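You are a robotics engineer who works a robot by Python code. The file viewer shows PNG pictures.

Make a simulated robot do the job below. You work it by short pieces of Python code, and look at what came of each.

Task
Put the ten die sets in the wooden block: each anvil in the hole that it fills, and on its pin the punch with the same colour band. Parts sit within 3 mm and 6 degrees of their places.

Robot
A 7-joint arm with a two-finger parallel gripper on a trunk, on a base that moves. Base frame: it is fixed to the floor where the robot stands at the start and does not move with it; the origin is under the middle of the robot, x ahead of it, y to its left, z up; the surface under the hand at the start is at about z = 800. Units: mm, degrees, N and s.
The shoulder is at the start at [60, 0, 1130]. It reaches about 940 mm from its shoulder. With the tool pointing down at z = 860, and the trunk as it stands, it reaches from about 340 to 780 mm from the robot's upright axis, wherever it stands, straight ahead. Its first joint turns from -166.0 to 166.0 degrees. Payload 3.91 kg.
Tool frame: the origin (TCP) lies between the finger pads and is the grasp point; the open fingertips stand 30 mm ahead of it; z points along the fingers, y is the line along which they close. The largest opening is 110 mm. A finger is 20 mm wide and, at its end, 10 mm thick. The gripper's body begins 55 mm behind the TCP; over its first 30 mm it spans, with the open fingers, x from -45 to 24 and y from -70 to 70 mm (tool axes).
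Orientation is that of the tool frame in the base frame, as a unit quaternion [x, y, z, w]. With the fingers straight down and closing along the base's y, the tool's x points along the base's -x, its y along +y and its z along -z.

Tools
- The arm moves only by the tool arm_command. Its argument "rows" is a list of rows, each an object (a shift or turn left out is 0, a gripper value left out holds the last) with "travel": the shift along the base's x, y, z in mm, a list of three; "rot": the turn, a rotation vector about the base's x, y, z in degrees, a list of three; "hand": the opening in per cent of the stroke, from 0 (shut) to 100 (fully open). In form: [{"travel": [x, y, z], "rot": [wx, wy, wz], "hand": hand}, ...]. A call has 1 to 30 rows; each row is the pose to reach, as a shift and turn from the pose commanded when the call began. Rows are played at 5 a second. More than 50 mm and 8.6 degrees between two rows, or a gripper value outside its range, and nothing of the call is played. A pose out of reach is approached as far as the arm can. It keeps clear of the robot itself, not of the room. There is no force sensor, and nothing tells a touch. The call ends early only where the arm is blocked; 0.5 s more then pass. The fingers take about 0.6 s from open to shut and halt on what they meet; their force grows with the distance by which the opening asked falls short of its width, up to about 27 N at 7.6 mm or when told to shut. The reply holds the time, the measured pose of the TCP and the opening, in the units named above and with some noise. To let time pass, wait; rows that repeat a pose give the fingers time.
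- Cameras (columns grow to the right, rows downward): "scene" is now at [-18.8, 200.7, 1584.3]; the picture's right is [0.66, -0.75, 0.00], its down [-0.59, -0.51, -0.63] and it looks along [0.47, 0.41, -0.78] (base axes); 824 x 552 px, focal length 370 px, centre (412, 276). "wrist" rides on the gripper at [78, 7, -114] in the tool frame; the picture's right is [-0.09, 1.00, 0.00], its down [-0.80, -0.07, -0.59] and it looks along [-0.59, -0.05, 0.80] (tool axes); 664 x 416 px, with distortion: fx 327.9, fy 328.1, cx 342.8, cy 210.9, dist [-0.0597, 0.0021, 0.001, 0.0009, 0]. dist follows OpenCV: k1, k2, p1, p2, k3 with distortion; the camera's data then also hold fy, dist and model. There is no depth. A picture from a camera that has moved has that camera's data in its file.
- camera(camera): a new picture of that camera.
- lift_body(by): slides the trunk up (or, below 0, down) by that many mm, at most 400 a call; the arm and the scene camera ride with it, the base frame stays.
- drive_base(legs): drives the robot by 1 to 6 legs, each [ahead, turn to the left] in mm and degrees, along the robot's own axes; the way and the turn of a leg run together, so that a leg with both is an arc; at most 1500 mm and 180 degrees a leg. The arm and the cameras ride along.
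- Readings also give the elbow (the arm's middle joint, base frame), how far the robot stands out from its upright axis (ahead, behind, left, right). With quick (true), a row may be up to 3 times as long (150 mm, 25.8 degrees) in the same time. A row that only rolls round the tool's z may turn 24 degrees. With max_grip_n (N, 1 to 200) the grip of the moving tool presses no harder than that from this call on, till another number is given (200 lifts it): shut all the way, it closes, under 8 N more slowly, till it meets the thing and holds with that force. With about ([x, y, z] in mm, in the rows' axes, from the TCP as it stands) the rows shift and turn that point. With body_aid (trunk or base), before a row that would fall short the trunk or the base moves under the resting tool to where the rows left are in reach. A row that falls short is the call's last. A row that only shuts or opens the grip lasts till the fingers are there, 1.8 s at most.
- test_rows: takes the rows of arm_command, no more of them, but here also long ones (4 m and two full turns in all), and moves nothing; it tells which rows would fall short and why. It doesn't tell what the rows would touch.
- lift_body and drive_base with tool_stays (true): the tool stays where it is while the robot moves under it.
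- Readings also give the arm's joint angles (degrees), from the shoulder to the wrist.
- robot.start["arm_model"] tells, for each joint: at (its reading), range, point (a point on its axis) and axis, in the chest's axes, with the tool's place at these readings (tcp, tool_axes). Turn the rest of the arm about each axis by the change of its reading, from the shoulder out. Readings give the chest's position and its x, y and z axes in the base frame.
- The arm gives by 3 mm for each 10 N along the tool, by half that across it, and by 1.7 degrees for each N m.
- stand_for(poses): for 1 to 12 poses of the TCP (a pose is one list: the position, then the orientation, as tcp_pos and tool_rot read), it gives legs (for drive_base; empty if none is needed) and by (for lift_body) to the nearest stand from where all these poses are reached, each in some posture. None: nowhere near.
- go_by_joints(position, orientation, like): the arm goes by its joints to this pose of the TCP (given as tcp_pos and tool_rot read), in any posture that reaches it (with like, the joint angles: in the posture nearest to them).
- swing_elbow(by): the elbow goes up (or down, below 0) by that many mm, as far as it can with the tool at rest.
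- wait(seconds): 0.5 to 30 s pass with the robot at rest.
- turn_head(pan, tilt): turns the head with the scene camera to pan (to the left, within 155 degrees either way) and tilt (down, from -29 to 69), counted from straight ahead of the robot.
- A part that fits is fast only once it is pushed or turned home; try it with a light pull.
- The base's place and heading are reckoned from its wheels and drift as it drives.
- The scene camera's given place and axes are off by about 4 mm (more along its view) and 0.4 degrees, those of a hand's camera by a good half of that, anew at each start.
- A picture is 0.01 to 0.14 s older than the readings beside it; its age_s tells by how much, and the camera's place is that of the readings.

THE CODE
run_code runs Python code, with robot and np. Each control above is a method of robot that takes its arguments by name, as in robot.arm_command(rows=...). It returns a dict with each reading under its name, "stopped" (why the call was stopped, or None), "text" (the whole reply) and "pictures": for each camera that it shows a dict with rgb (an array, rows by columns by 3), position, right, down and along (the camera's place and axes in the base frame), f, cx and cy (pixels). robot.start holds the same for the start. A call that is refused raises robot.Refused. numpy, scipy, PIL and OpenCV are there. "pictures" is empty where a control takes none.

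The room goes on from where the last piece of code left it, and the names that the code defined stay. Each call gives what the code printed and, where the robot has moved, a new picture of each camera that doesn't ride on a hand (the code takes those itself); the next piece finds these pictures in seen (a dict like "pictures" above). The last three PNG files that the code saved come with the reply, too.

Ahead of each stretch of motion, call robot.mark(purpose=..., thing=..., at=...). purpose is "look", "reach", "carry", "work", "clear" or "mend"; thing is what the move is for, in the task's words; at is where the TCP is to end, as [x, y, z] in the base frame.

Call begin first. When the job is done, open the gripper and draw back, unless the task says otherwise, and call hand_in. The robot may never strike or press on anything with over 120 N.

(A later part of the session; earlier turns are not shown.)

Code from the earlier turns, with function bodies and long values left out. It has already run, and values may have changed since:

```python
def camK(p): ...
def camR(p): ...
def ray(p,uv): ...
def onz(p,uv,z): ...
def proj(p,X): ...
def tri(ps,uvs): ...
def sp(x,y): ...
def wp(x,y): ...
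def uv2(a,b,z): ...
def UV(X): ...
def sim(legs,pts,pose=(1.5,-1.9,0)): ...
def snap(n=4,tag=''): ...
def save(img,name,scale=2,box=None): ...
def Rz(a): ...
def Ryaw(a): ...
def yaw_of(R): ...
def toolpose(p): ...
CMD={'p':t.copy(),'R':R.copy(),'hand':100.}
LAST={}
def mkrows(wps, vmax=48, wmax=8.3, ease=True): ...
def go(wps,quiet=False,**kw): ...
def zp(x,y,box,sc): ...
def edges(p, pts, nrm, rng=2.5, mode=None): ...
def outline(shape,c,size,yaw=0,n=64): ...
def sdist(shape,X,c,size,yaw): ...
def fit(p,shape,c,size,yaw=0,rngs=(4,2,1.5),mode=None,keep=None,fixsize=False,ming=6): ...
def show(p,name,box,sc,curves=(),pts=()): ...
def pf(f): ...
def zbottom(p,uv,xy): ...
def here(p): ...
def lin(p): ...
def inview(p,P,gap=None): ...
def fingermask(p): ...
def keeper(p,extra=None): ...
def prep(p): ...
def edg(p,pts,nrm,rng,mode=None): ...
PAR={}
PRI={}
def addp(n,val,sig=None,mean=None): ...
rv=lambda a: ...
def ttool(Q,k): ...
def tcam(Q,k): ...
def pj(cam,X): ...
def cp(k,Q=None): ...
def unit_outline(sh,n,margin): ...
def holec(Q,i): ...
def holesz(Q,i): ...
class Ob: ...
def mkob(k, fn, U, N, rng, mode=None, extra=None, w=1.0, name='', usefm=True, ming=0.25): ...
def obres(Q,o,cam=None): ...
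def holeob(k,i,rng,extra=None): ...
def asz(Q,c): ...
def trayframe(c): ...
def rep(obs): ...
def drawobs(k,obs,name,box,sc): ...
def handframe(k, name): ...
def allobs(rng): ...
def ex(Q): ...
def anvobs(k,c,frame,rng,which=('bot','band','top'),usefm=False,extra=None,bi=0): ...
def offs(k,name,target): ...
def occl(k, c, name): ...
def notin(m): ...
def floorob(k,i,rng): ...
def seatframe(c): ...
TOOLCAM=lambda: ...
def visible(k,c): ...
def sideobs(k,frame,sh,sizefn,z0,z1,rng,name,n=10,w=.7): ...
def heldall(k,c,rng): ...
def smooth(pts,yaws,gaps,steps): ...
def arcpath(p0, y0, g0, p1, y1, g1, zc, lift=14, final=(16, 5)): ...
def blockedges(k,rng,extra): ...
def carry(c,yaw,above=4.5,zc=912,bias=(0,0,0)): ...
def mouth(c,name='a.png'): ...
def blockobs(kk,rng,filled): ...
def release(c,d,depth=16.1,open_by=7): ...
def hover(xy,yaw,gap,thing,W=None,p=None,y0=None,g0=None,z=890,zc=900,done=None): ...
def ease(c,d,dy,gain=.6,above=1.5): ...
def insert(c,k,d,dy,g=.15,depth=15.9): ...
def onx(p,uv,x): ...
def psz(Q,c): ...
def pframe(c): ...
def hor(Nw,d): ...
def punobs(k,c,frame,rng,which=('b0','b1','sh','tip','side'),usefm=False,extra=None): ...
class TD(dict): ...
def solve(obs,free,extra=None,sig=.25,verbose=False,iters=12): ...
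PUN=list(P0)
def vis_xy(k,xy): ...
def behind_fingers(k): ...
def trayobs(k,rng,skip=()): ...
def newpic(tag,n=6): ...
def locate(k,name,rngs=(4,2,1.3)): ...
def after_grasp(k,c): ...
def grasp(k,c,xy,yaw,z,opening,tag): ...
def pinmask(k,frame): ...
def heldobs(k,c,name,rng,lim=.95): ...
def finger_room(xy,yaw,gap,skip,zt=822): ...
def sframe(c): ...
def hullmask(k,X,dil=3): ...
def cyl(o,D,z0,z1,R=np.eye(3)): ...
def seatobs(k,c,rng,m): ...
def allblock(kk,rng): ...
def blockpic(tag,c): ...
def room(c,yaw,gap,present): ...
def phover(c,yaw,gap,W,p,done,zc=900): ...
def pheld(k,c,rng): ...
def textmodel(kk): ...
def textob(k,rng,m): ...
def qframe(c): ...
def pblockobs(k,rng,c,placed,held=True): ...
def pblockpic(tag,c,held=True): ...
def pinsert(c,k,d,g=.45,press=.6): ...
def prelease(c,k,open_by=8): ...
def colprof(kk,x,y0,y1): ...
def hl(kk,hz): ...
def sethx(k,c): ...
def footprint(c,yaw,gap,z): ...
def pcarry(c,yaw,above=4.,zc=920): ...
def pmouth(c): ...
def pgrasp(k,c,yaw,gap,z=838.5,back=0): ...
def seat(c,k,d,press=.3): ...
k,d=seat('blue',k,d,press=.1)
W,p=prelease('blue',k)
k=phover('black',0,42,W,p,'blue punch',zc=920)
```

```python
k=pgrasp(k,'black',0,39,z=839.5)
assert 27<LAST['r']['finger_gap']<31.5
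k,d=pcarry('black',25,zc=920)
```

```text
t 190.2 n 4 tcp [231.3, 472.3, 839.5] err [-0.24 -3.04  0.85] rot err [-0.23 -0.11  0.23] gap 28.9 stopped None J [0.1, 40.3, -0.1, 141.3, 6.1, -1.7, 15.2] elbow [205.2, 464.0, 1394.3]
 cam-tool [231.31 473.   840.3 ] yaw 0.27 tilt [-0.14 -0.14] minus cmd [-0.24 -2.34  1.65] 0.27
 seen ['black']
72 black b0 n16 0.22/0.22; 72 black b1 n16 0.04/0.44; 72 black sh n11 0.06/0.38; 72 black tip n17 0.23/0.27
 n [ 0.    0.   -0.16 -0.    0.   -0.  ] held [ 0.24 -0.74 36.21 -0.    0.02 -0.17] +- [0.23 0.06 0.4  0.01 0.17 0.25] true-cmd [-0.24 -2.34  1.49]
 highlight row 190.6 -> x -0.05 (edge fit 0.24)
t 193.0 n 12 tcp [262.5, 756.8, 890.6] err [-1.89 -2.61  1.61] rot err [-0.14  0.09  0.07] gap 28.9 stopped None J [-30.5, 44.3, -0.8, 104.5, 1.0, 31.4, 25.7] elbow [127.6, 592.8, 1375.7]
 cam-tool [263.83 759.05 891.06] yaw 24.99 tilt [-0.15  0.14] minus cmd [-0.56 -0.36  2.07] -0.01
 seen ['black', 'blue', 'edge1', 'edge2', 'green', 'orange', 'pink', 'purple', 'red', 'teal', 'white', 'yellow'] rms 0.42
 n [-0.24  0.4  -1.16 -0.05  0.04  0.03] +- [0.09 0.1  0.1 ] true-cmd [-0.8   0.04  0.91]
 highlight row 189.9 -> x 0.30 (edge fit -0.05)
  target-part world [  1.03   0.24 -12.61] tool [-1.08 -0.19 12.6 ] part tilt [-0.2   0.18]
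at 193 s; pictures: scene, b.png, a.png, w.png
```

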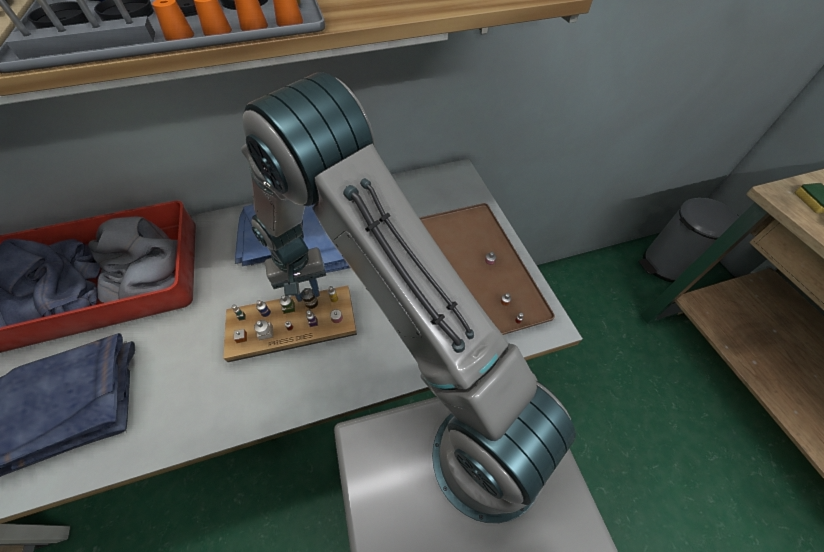

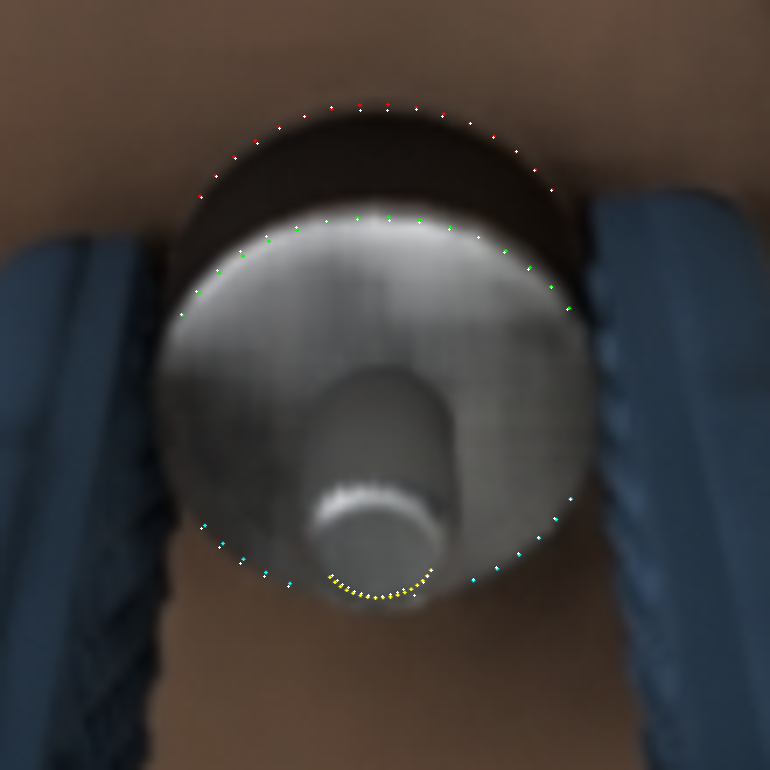

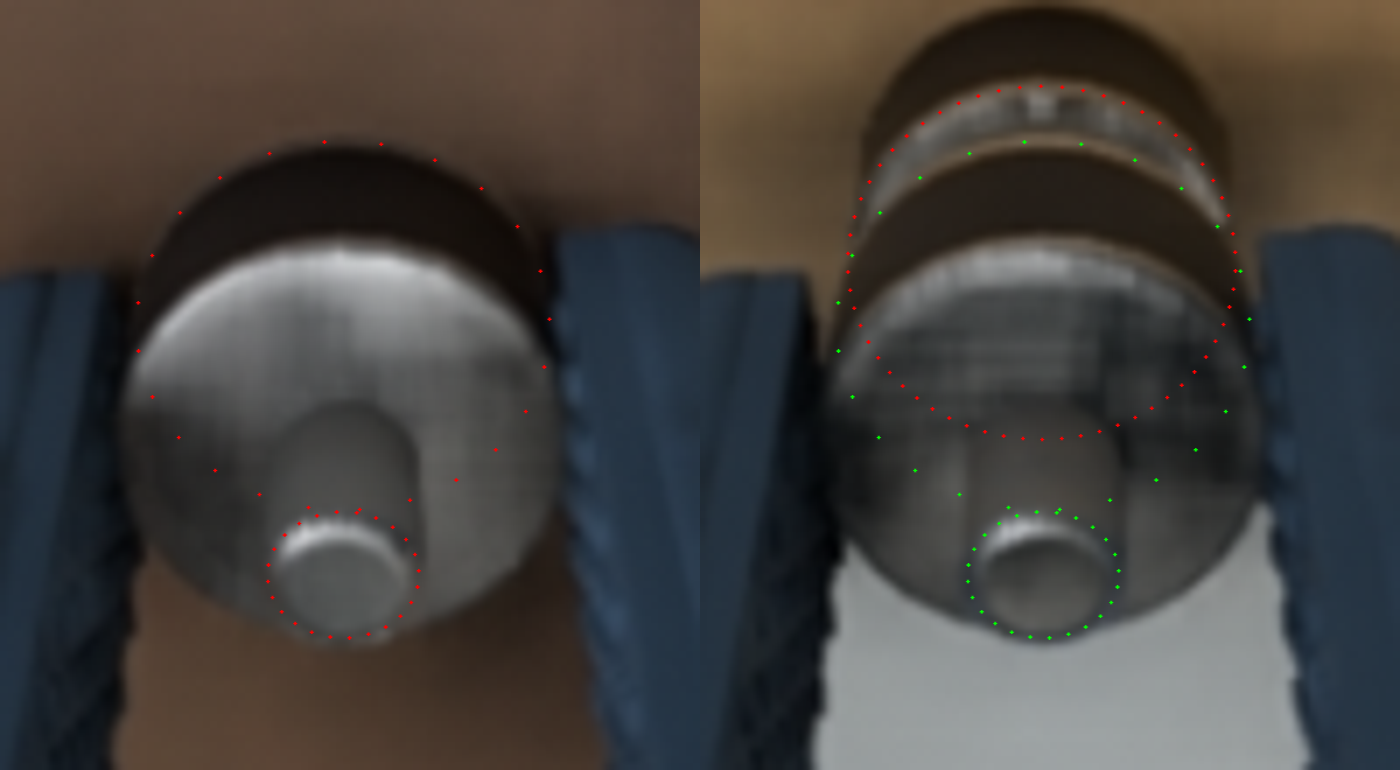

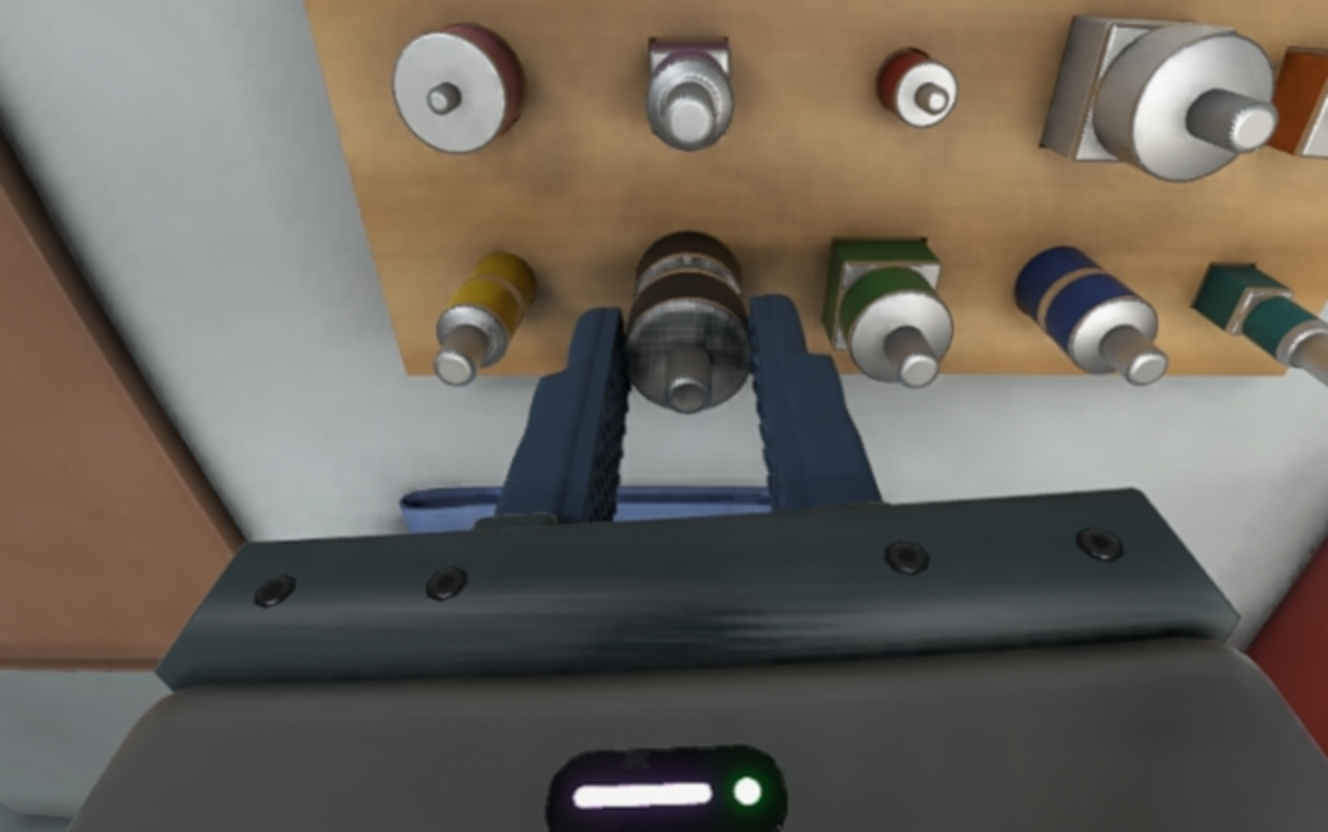

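```python
k,d=seat('black',k,d,press=.1)
W,p=prelease('black',k)
k=phover('red',24,26,W,p,'black punch',zc=920)
show(cp(k),'b.png',(270,70,450,230),6,[footprint('red',24,23,810.5)]);
```

```text
corr [  0.7    0.26 -12.44]
t 194.3 n 5 tcp [264.6, 759.1, 878.3] err [-0.49 -0.57  1.85] rot err [-0.14  0.09  0.07] gap 28.9 stopped None J [-30.4, 46.1, -0.8, 103.9, 1.0, 30.3, 25.6] elbow [136.4, 597.8, 1364.4]
 cam-tool [265.94 760.72 878.06] yaw 24.98 tilt [-0.16  0.13] minus cmd [0.86 1.05 1.61] -0.02
 seen ['blue', 'edge1', 'edge2', 'green', 'pink', 'purple', 'red', 'teal', 'white', 'yellow'] rms 0.41
 n [-0.7  -0.76 -0.96 -0.    0.02  0.02] +- [0.08 0.09 0.1 ] true-cmd [0.16 0.29 0.65]
  target-part world [-0.64 -0.3   0.19] tool [ 0.71  0.   -0.18] part tilt [-0.16  0.15]
74 black b0 n16 0.81/0.29; 74 black b1 n16 -0.34/1.31; 74 black sh n11 -0.79/0.18; 74 black tip n17 -1.75/0.40
 highlight 189.89999999999955 189.99999999999955
t 198.5 n 16 tcp [286.1, 262.5, 883.4] err [-0.62 -2.56  1.4 ] rot err [ 0.02 -0.11  0.24] gap 26.2 stopped None J [40.8, 34.2, 3.0, 134.4, -7.9, 11.5, -33.3] elbow [180.4, 285.3, 1421.2]
 cam-tool [285.78 263.25 883.07] yaw 24.31 tilt [ 0.14 -0.08] minus cmd [-0.94 -1.81  1.07] 0.31
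 seen ['orange', 'red']
75 red b0 n18 0.12/0.26; 75 red b1 n12 1.09/0.29; 75 red sh n9 0.23/1.39; 75 red tip n25 0.08/0.40
 n [0.01 0.48 0.17 0.02 0.03 0.03] p_red [286.   264.38] true-cmd [-0.93 -1.33  1.23]
at 199 s; pictures: scene, a.png, w.png, b.png
```

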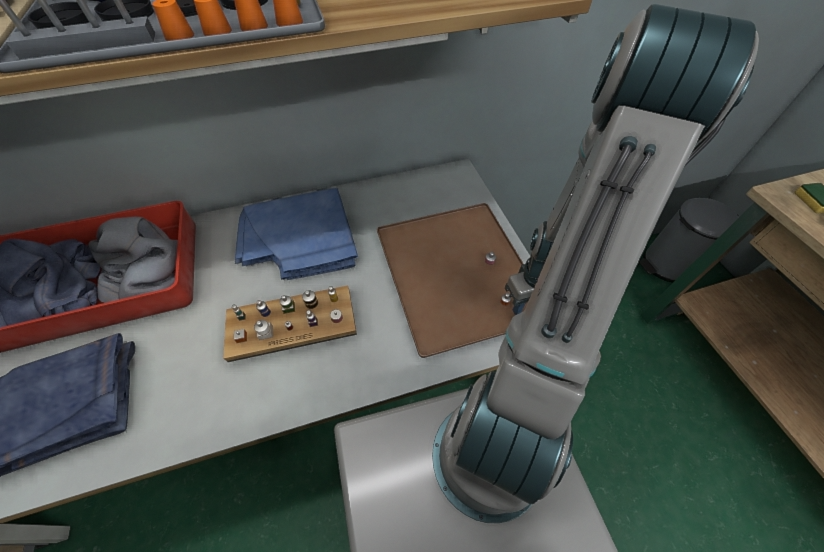

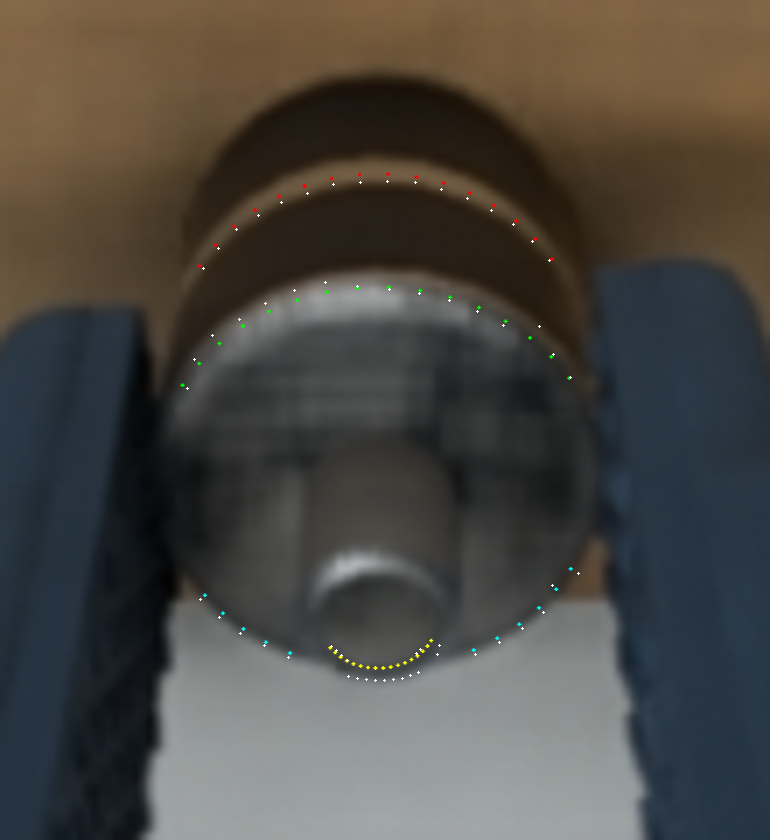

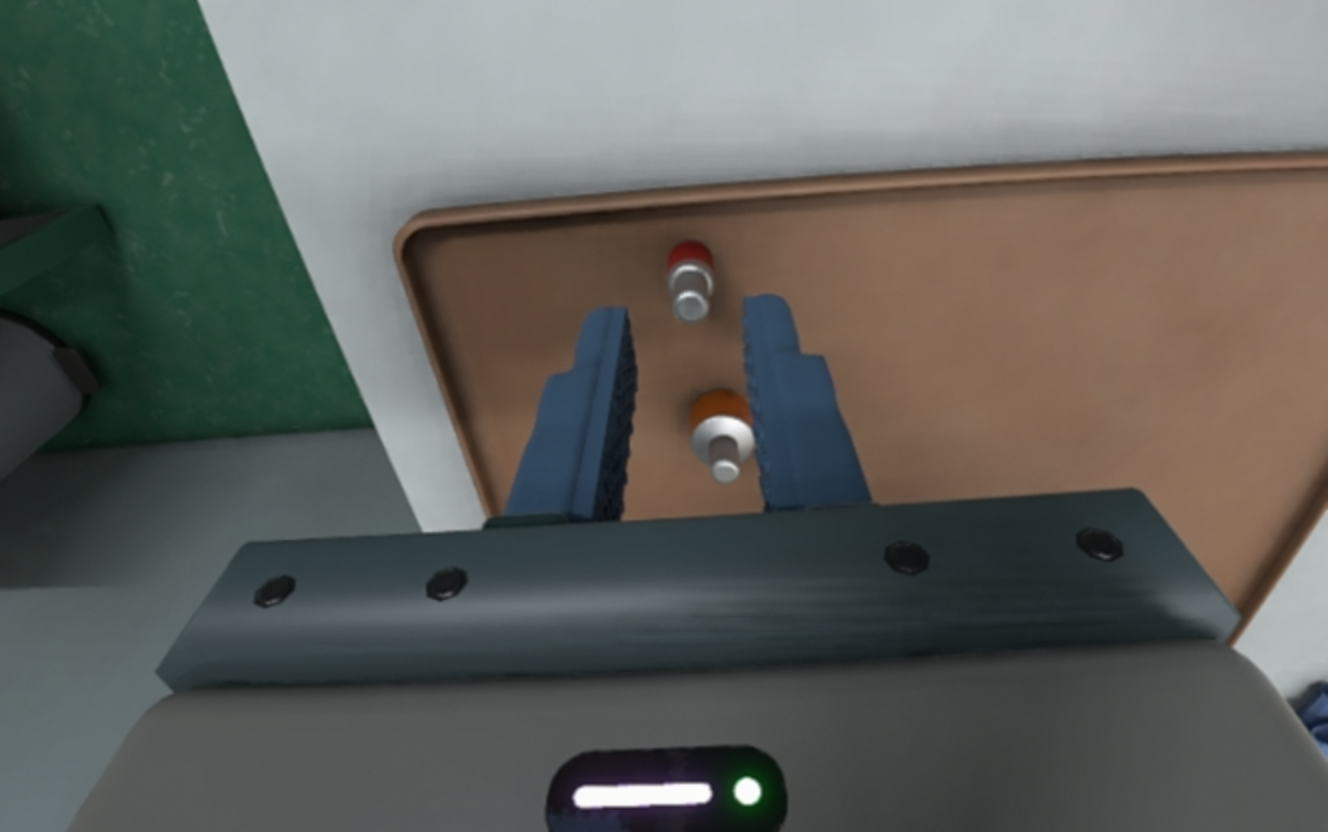

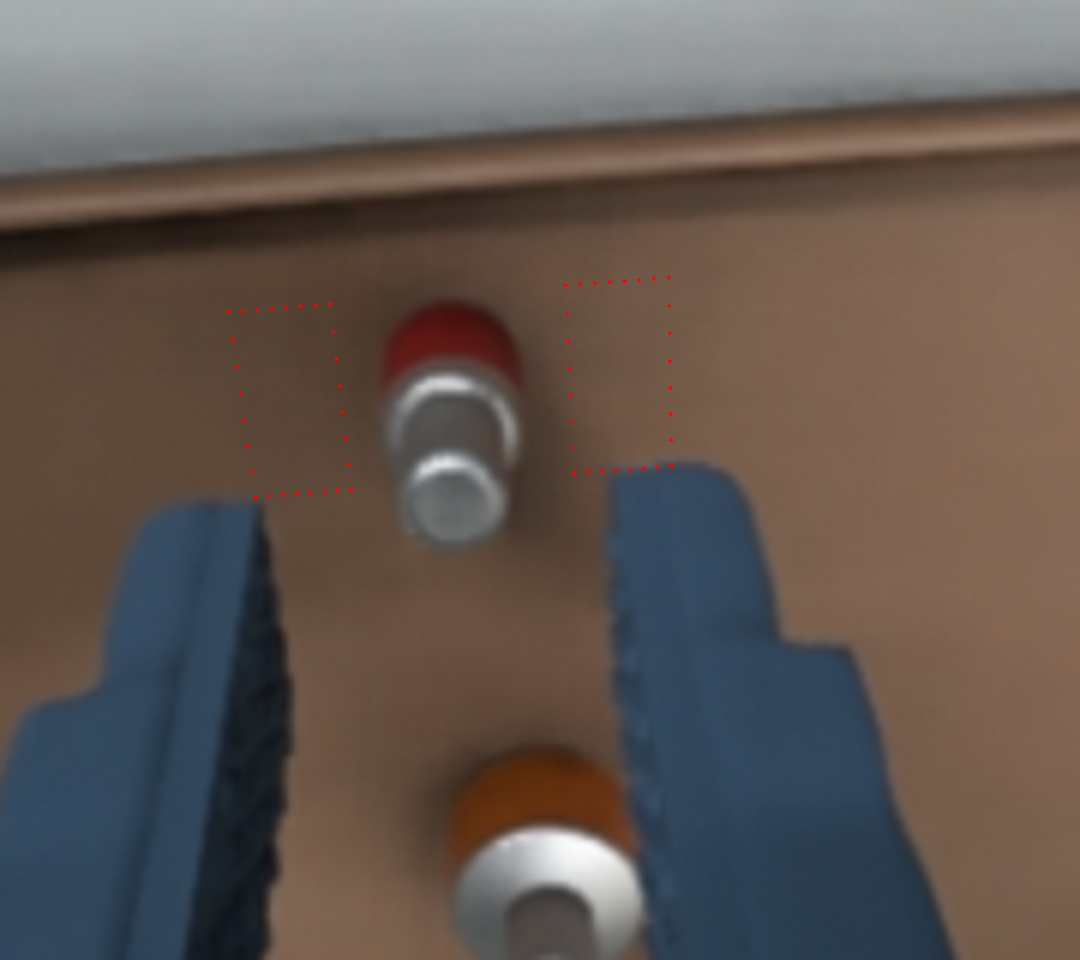

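```python
k=pgrasp(k,'red',24,24,z=838.7)
assert 11<LAST['r']['finger_gap']<15.5
k,d=pcarry('red',24,zc=920)
```

```text
t 200.0 n 4 tcp [286.0, 265.0, 837.6] err [-0.89 -1.28 -0.34] rot err [ 0.05 -0.22  0.24] gap 13.1 stopped None J [38.9, 41.8, 1.3, 133.0, -8.3, 5.0, -32.4] elbow [218.8, 279.9, 1387.7]
 cam-tool [284.85 265.58 837.5 ] yaw 24.23 tilt [ 0.1 -0.2] minus cmd [-2.04 -0.7  -0.44] 0.23
 seen ['red']
76 red b0 n17 -0.81/0.19; 76 red b1 n17 0.05/0.41; 76 red tip n17 -0.07/0.39
 n [0.   0.   0.34 0.   0.   0.  ] held [-0.22 -0.72 33.89 -0.    0.01  0.11] +- [0.32 0.07 0.49 0.01 0.18 0.28] true-cmd [-2.04 -0.7  -0.09]
 highlight row 191.6 -> x 0.94 (edge fit -0.22)
t 203.9 n 17 tcp [195.0, 790.1, 888.2] err [-1.23 -2.2   1.53] rot err [-0.02  0.11  0.13] gap 13.1 stopped None J [-40.1, 43.6, -2.2, 107.1, 3.3, 29.5, 32.9] elbow [87.8, 616.4, 1379.9]
 cam-tool [195.77 791.6  887.81] yaw 24.19 tilt [-0.07  0.2 ] minus cmd [-0.47 -0.7   1.14] 0.19
 seen ['black', 'blue', 'edge1', 'edge2', 'edge3', 'green', 'orange', 'pink', 'purple', 'red', 'teal', 'text', 'white', 'yellow'] rms 0.17
 n [-0.36 -0.15 -0.34  0.   -0.    0.03] +- [0.07 0.07 0.05] true-cmd [-0.83 -0.85  0.8 ]
 highlight row 191.7 -> x 0.89 (edge fit 0.94)
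  target-part world [  0.7    0.87 -12.5 ] tool [-1.04  0.5  12.5 ] part tilt [-0.06  0.2 ]
at 204 s; pictures: scene, b.png, a.png, w.png
```

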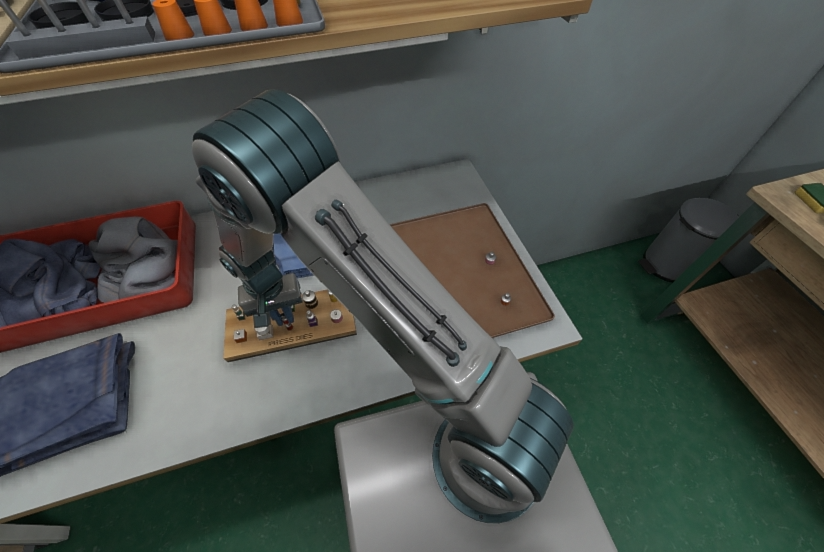

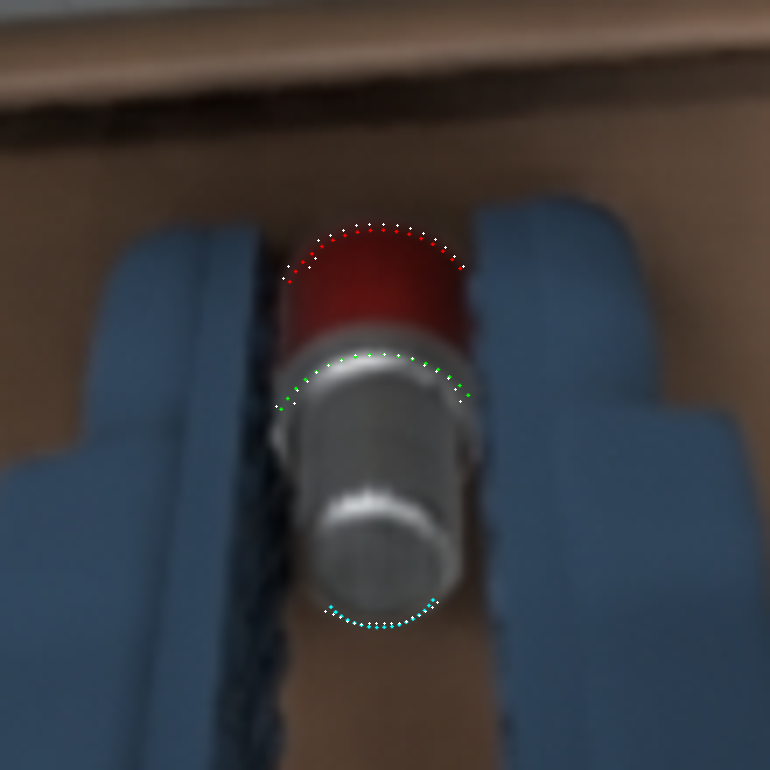

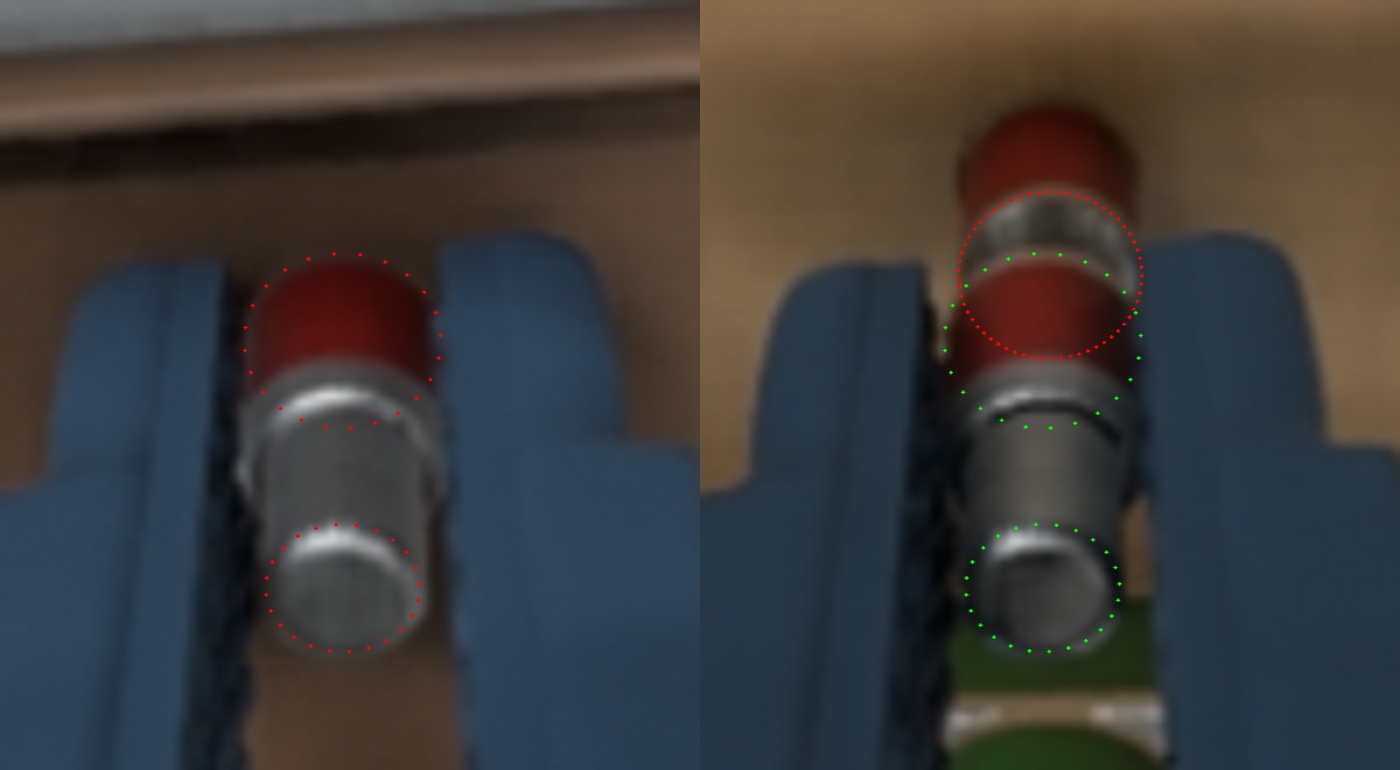

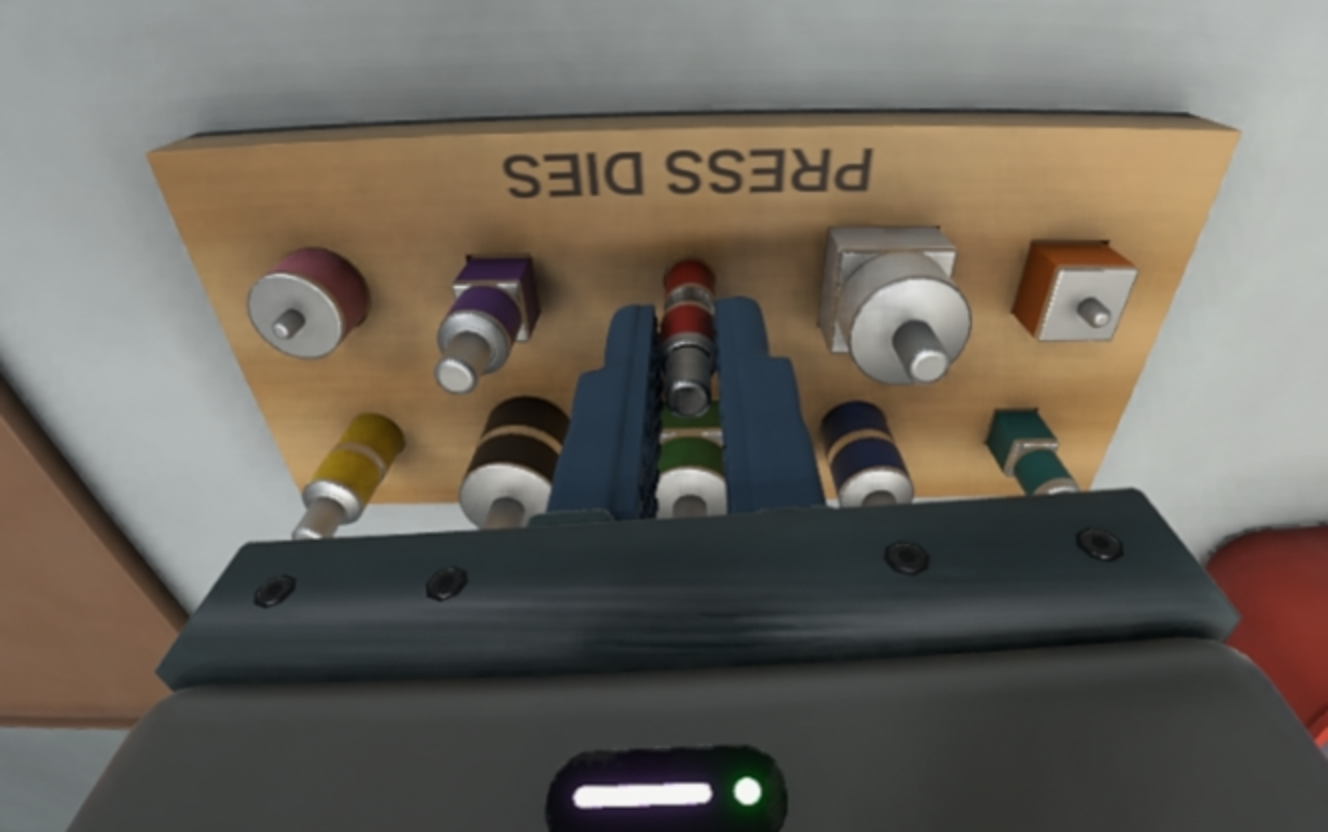

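```python
k,d=seat('red',k,d,press=.1)
W,p=prelease('red',k)
k=phover('orange',5,36,W,p,'red punch',zc=920)
assert np.linalg.norm(PAR['p_orange']-PRI['p_orange'][0])<1.5
k=pgrasp(k,'orange',5,33,z=838.5)
assert 19<LAST['r']['finger_gap']<23.5
k,d=pcarry('orange',25,zc=920)
```

```text
corr [  0.35   0.4  -12.39]
t 205.2 n 5 tcp [196.6, 791.0, 876.1] err [ 0.01 -1.7   1.92] rot err [0.   0.   0.13] gap 13.1 stopped None J [-40.0, 45.2, -2.2, 106.5, 3.4, 28.5, 32.9] elbow [90.5, 622.4, 1373.4]
 cam-tool [196.73 792.55 876.18] yaw 24.21 tilt [0.   0.17] minus cmd [ 0.14 -0.15  2.  ] 0.21
 seen ['black', 'blue', 'edge1', 'edge2', 'edge3', 'green', 'orange', 'pink', 'purple', 'text', 'white', 'yellow'] rms 0.16
 n [-0.12  0.09 -0.97 -0.04 -0.01  0.01] +- [0.06 0.06 0.05] true-cmd [ 0.02 -0.06  1.03]
  target-part world [-0.53 -0.33 -0.24] tool [ 0.62 -0.09  0.24] part tilt [-0.04  0.16]
78 red b0 n17 0.72/0.88; 78 red b1 n16 -1.48/0.94; 78 red tip n16 -0.96/0.49
 highlight 191.69999999999945 191.69999999999945
t 209.5 n 16 tcp [336.9, 290.6, 882.8] err [-0.65 -4.05  0.8 ] rot err [-0.    0.11  0.04] gap 35.8 stopped None J [31.3, 36.7, -0.9, 126.5, 2.0, 16.8, -17.4] elbow [202.6, 320.9, 1411.4]
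 cam-tool [337.78 291.88 882.48] yaw 5.08 tilt [0.17 0.09] minus cmd [ 0.23 -2.77  0.48] 0.08
 seen ['orange']
79 orange b0 n16 -0.09/0.20; 79 orange b1 n17 0.52/0.37; 79 orange sh n17 -0.07/0.30; 79 orange tip n23 0.31/0.26
 n [-0.33  0.43  0.27  0.02  0.01  0.  ] p_orange [336.98 293.64] true-cmd [-0.09 -2.34  0.75]
t 210.8 n 4 tcp [337.6, 294.6, 840.7] err [-0.28 -1.1   2.79] rot err [-0.01  0.23  0.04] gap 20.8 stopped None J [31.1, 43.4, -0.6, 125.1, 2.2, 11.6, -17.2] elbow [232.3, 313.5, 1376.9]
 cam-tool [336.87 295.58 838.64] yaw 5.06 tilt [0.14 0.2 ] minus cmd [-1.01 -0.12  0.72] 0.06
 seen ['orange']
80 orange b0 n15 0.40/0.82; 80 orange b1 n17 -0.64/0.46; 80 orange sh n4 0.51/0.55; 80 orange tip n17 -0.36/0.68
 n [ 0.    0.   -0.11  0.   -0.    0.  ] held [ 1.01 -0.7  34.57  0.   -0.03 -0.06] +- [0.29 0.06 0.46 0.01 0.19 0.28] true-cmd [-1.01 -0.12  0.61]
 highlight row 189.3 -> x 1.63 (edge fit 1.01)
t 215.0 n 19 tcp [159.2, 894.0, 887.8] err [-0.46  0.4   0.45] rot err [-0.19  0.31  0.29] gap 20.8 stopped None J [-48.3, 51.3, -2.5, 89.2, 3.3, 39.8, 40.6] elbow [60.8, 661.3, 1337.4]
 cam-tool [158.59 893.95 885.89] yaw 25.24 tilt [-0.06  0.3 ] minus cmd [-1.07  0.35 -1.46] 0.24
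 seen ['black', 'blue', 'edge1', 'edge3', 'green', 'orange', 'purple', 'red', 'teal', 'text', 'white', 'yellow'] rms 0.24
 n [1.09 1.4  1.73 0.03 0.13 0.08] +- [0.12 0.1  0.14] true-cmd [0.02 1.75 0.27]
 highlight row 189.0 -> x 1.78 (edge fit 1.63)
  target-part world [  0.16  -1.66 -11.98] tool [ 0.48 -1.6  11.98] part tilt [-0.03  0.42]
at 215 s; pictures: scene, b.png, a.png, w.png
```

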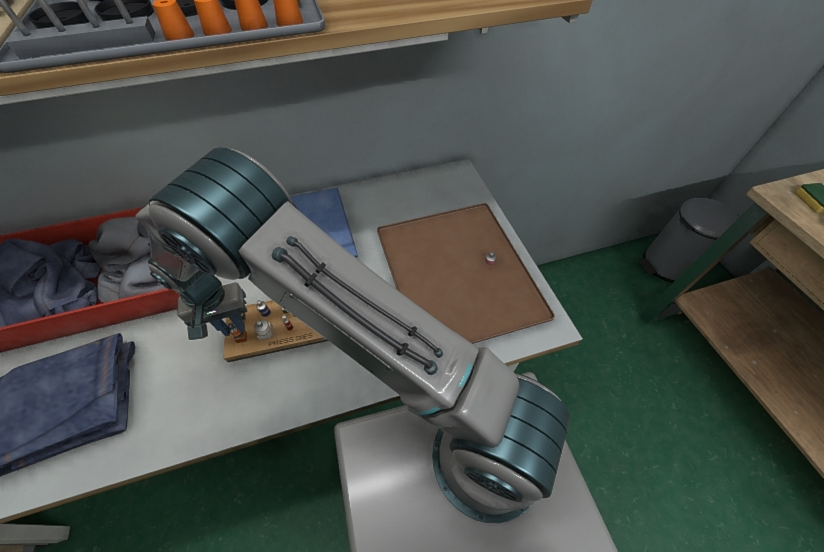

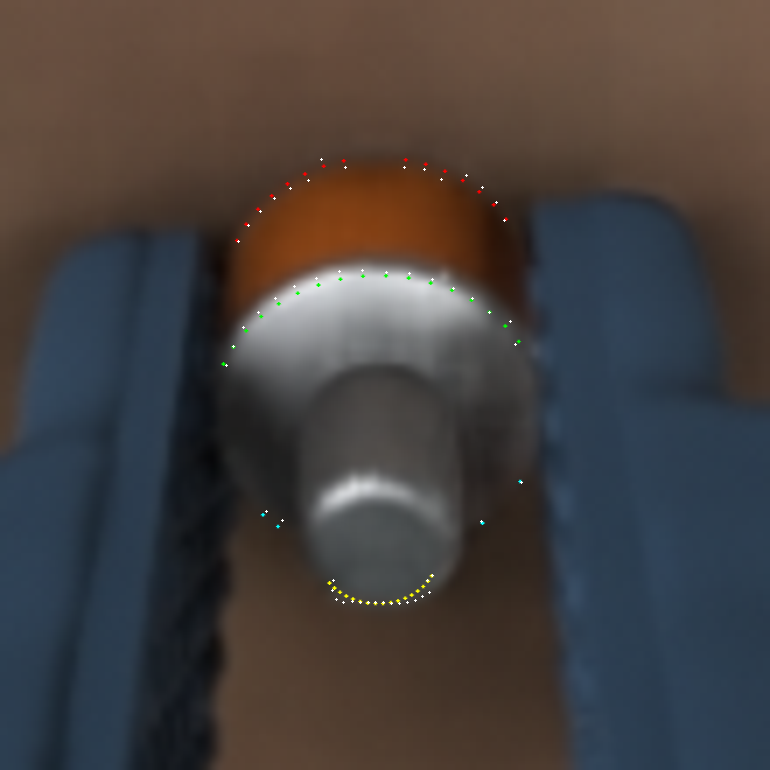

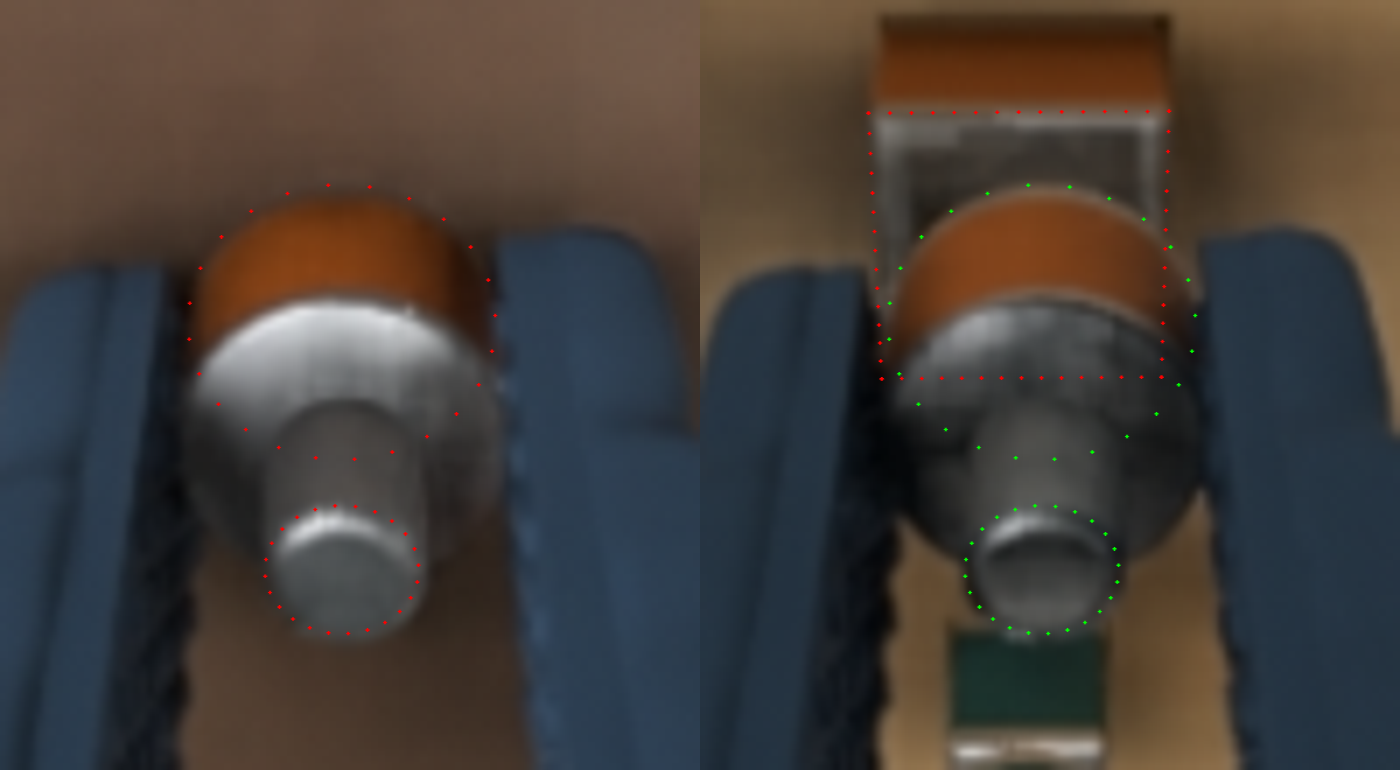

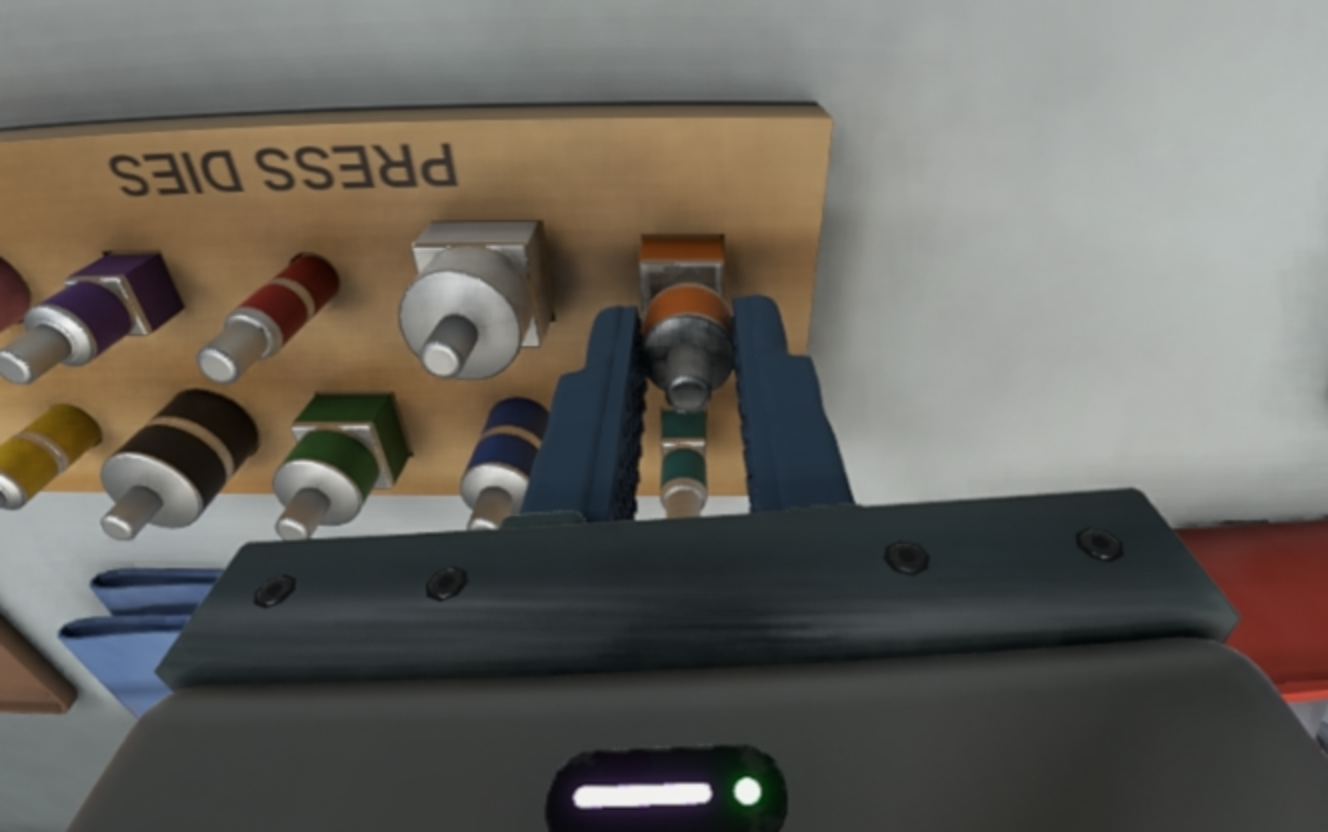

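```python
PAR['hp_orange'][0]=1.6;d=offs(k,'hp_orange',sframe('orange')(PAR)[0])
k,d=seat('orange',k,d,press=.1)
W,p=prelease('orange',k)
k=phover('pink',5,40,W,p,'orange punch',zc=920)
assert np.linalg.norm(PAR['p_pink']-PRI['p_pink'][0])<1.5
k=pgrasp(k,'pink',5,37,z=838.5)
assert 23<LAST['r']['finger_gap']<27.5
k,d=pcarry('pink',22,zc=912)
```

```text
target-part world [ -0.    -1.74 -11.98] tool [ 0.66 -1.6  11.98] part tilt [-0.03  0.42]
 corr [  0.12  -0.78 -12.16]
t 216.2 n 5 tcp [159.9, 891.8, 877.5] err [ 0.12 -1.02  2.41] rot err [-0.16  0.2   0.29] gap 20.8 stopped None J [-48.3, 52.2, -2.5, 89.4, 3.4, 38.6, 40.5] elbow [60.7, 665.1, 1332.4]
 cam-tool [160.79 892.74 877.32] yaw 25.30 tilt [-0.1   0.18] minus cmd [ 1.01 -0.08  2.23] 0.30
 seen ['black', 'blue', 'edge1', 'edge3', 'green', 'purple', 'red', 'teal', 'text', 'white'] rms 0.16
 n [-1.11  0.61  0.08  0.05  0.11  0.01] +- [0.12 0.1  0.14] true-cmd [-0.1   0.53  2.31]
  target-part world [-0.08  0.27 -1.75] tool [-0.05  0.27  1.75] part tilt [-0.05  0.3 ]
82 orange b0 n16 0.46/0.76; 82 orange b1 n16 0.15/0.92; 82 orange sh n8 -0.48/0.32; 82 orange tip n17 0.54/0.09
 highlight 188.9999999999996 188.8999999999996
Traceback (most recent call last):
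  File "code73", line 3, in <module>
    k,d=seat('orange',k,d,press=.1)
        ~~~~^^^^^^^^^^^^^^^^^^^^^^^
  File "code64", line 5, in seat
    assert d[2]>-1.7 and abs(y1-y0)<1,'not seated'
           ^^^^^^^^^^^^^^^^^^^^^^^^^^
AssertionError: not seated
at 216 s; pictures: scene, a.png
```

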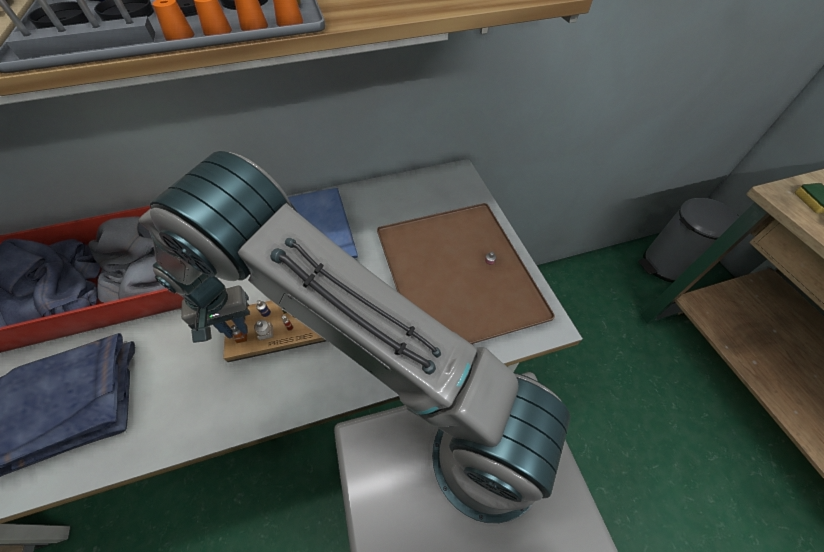

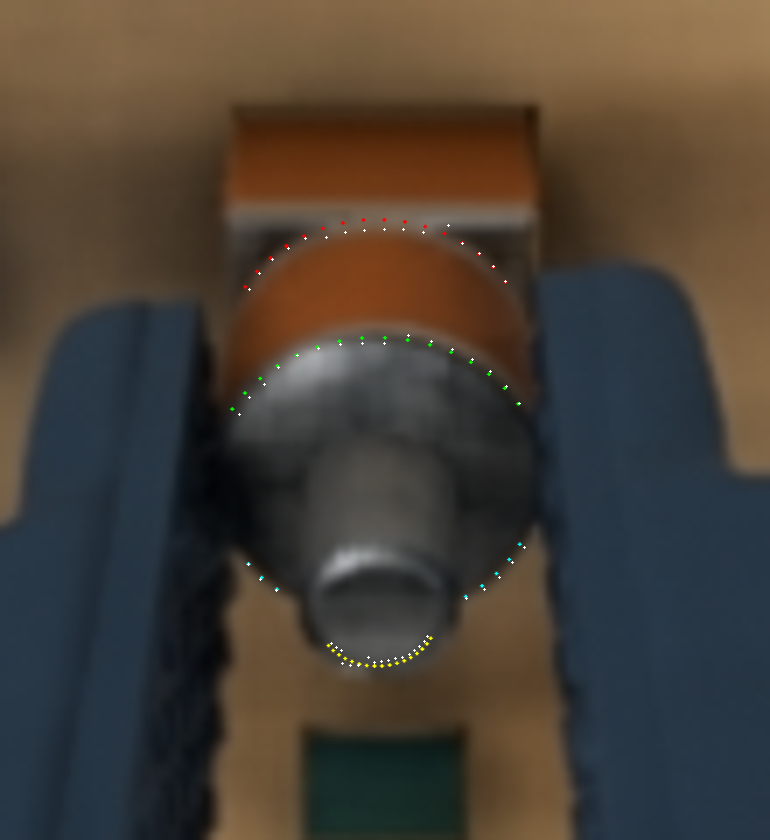

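```python
robot.mark(purpose='work',thing='orange punch',at=[float(x) for x in CMD['p']-[0,0,1.5]])
go([(CMD['p']-[0,0,1.5],25,0)])
k,obs=pblockpic('orange-punch pressed','orange');d=offs(k,'hp_orange',sframe('orange')(PAR)[0])
show(cp(k),'a.png',(290,110,400,230),7);print(hl(k,PAR['hp_orange'][2]))
```

```text
t 216.7 n 1 tcp [159.9, 891.9, 877.5] err [ 0.12 -0.92  3.91] rot err [-0.27  0.17  0.29] gap 20.8 stopped None J [-48.3, 52.3, -2.5, 89.3, 3.3, 38.7, 40.5] elbow [60.7, 665.1, 1332.4]
 cam-tool [160.82 892.78 877.22] yaw 25.31 tilt [-0.14  0.17] minus cmd [ 1.04 -0.04  3.63] 0.31
 seen ['black', 'blue', 'edge1', 'edge3', 'green', 'purple', 'red', 'teal', 'text', 'white'] rms 0.15
 n [-1.1   0.61  0.11  0.09  0.09 -0.  ] +- [0.12 0.1  0.14] true-cmd [-0.06  0.58  3.74]
  target-part world [-0.14  0.22 -1.68] tool [0.02 0.26 1.68] part tilt [-0.05  0.26]
(np.float64(188.8999999999996), np.float64(5.638909162453089))
at 217 s; pictures: scene, a.png
```

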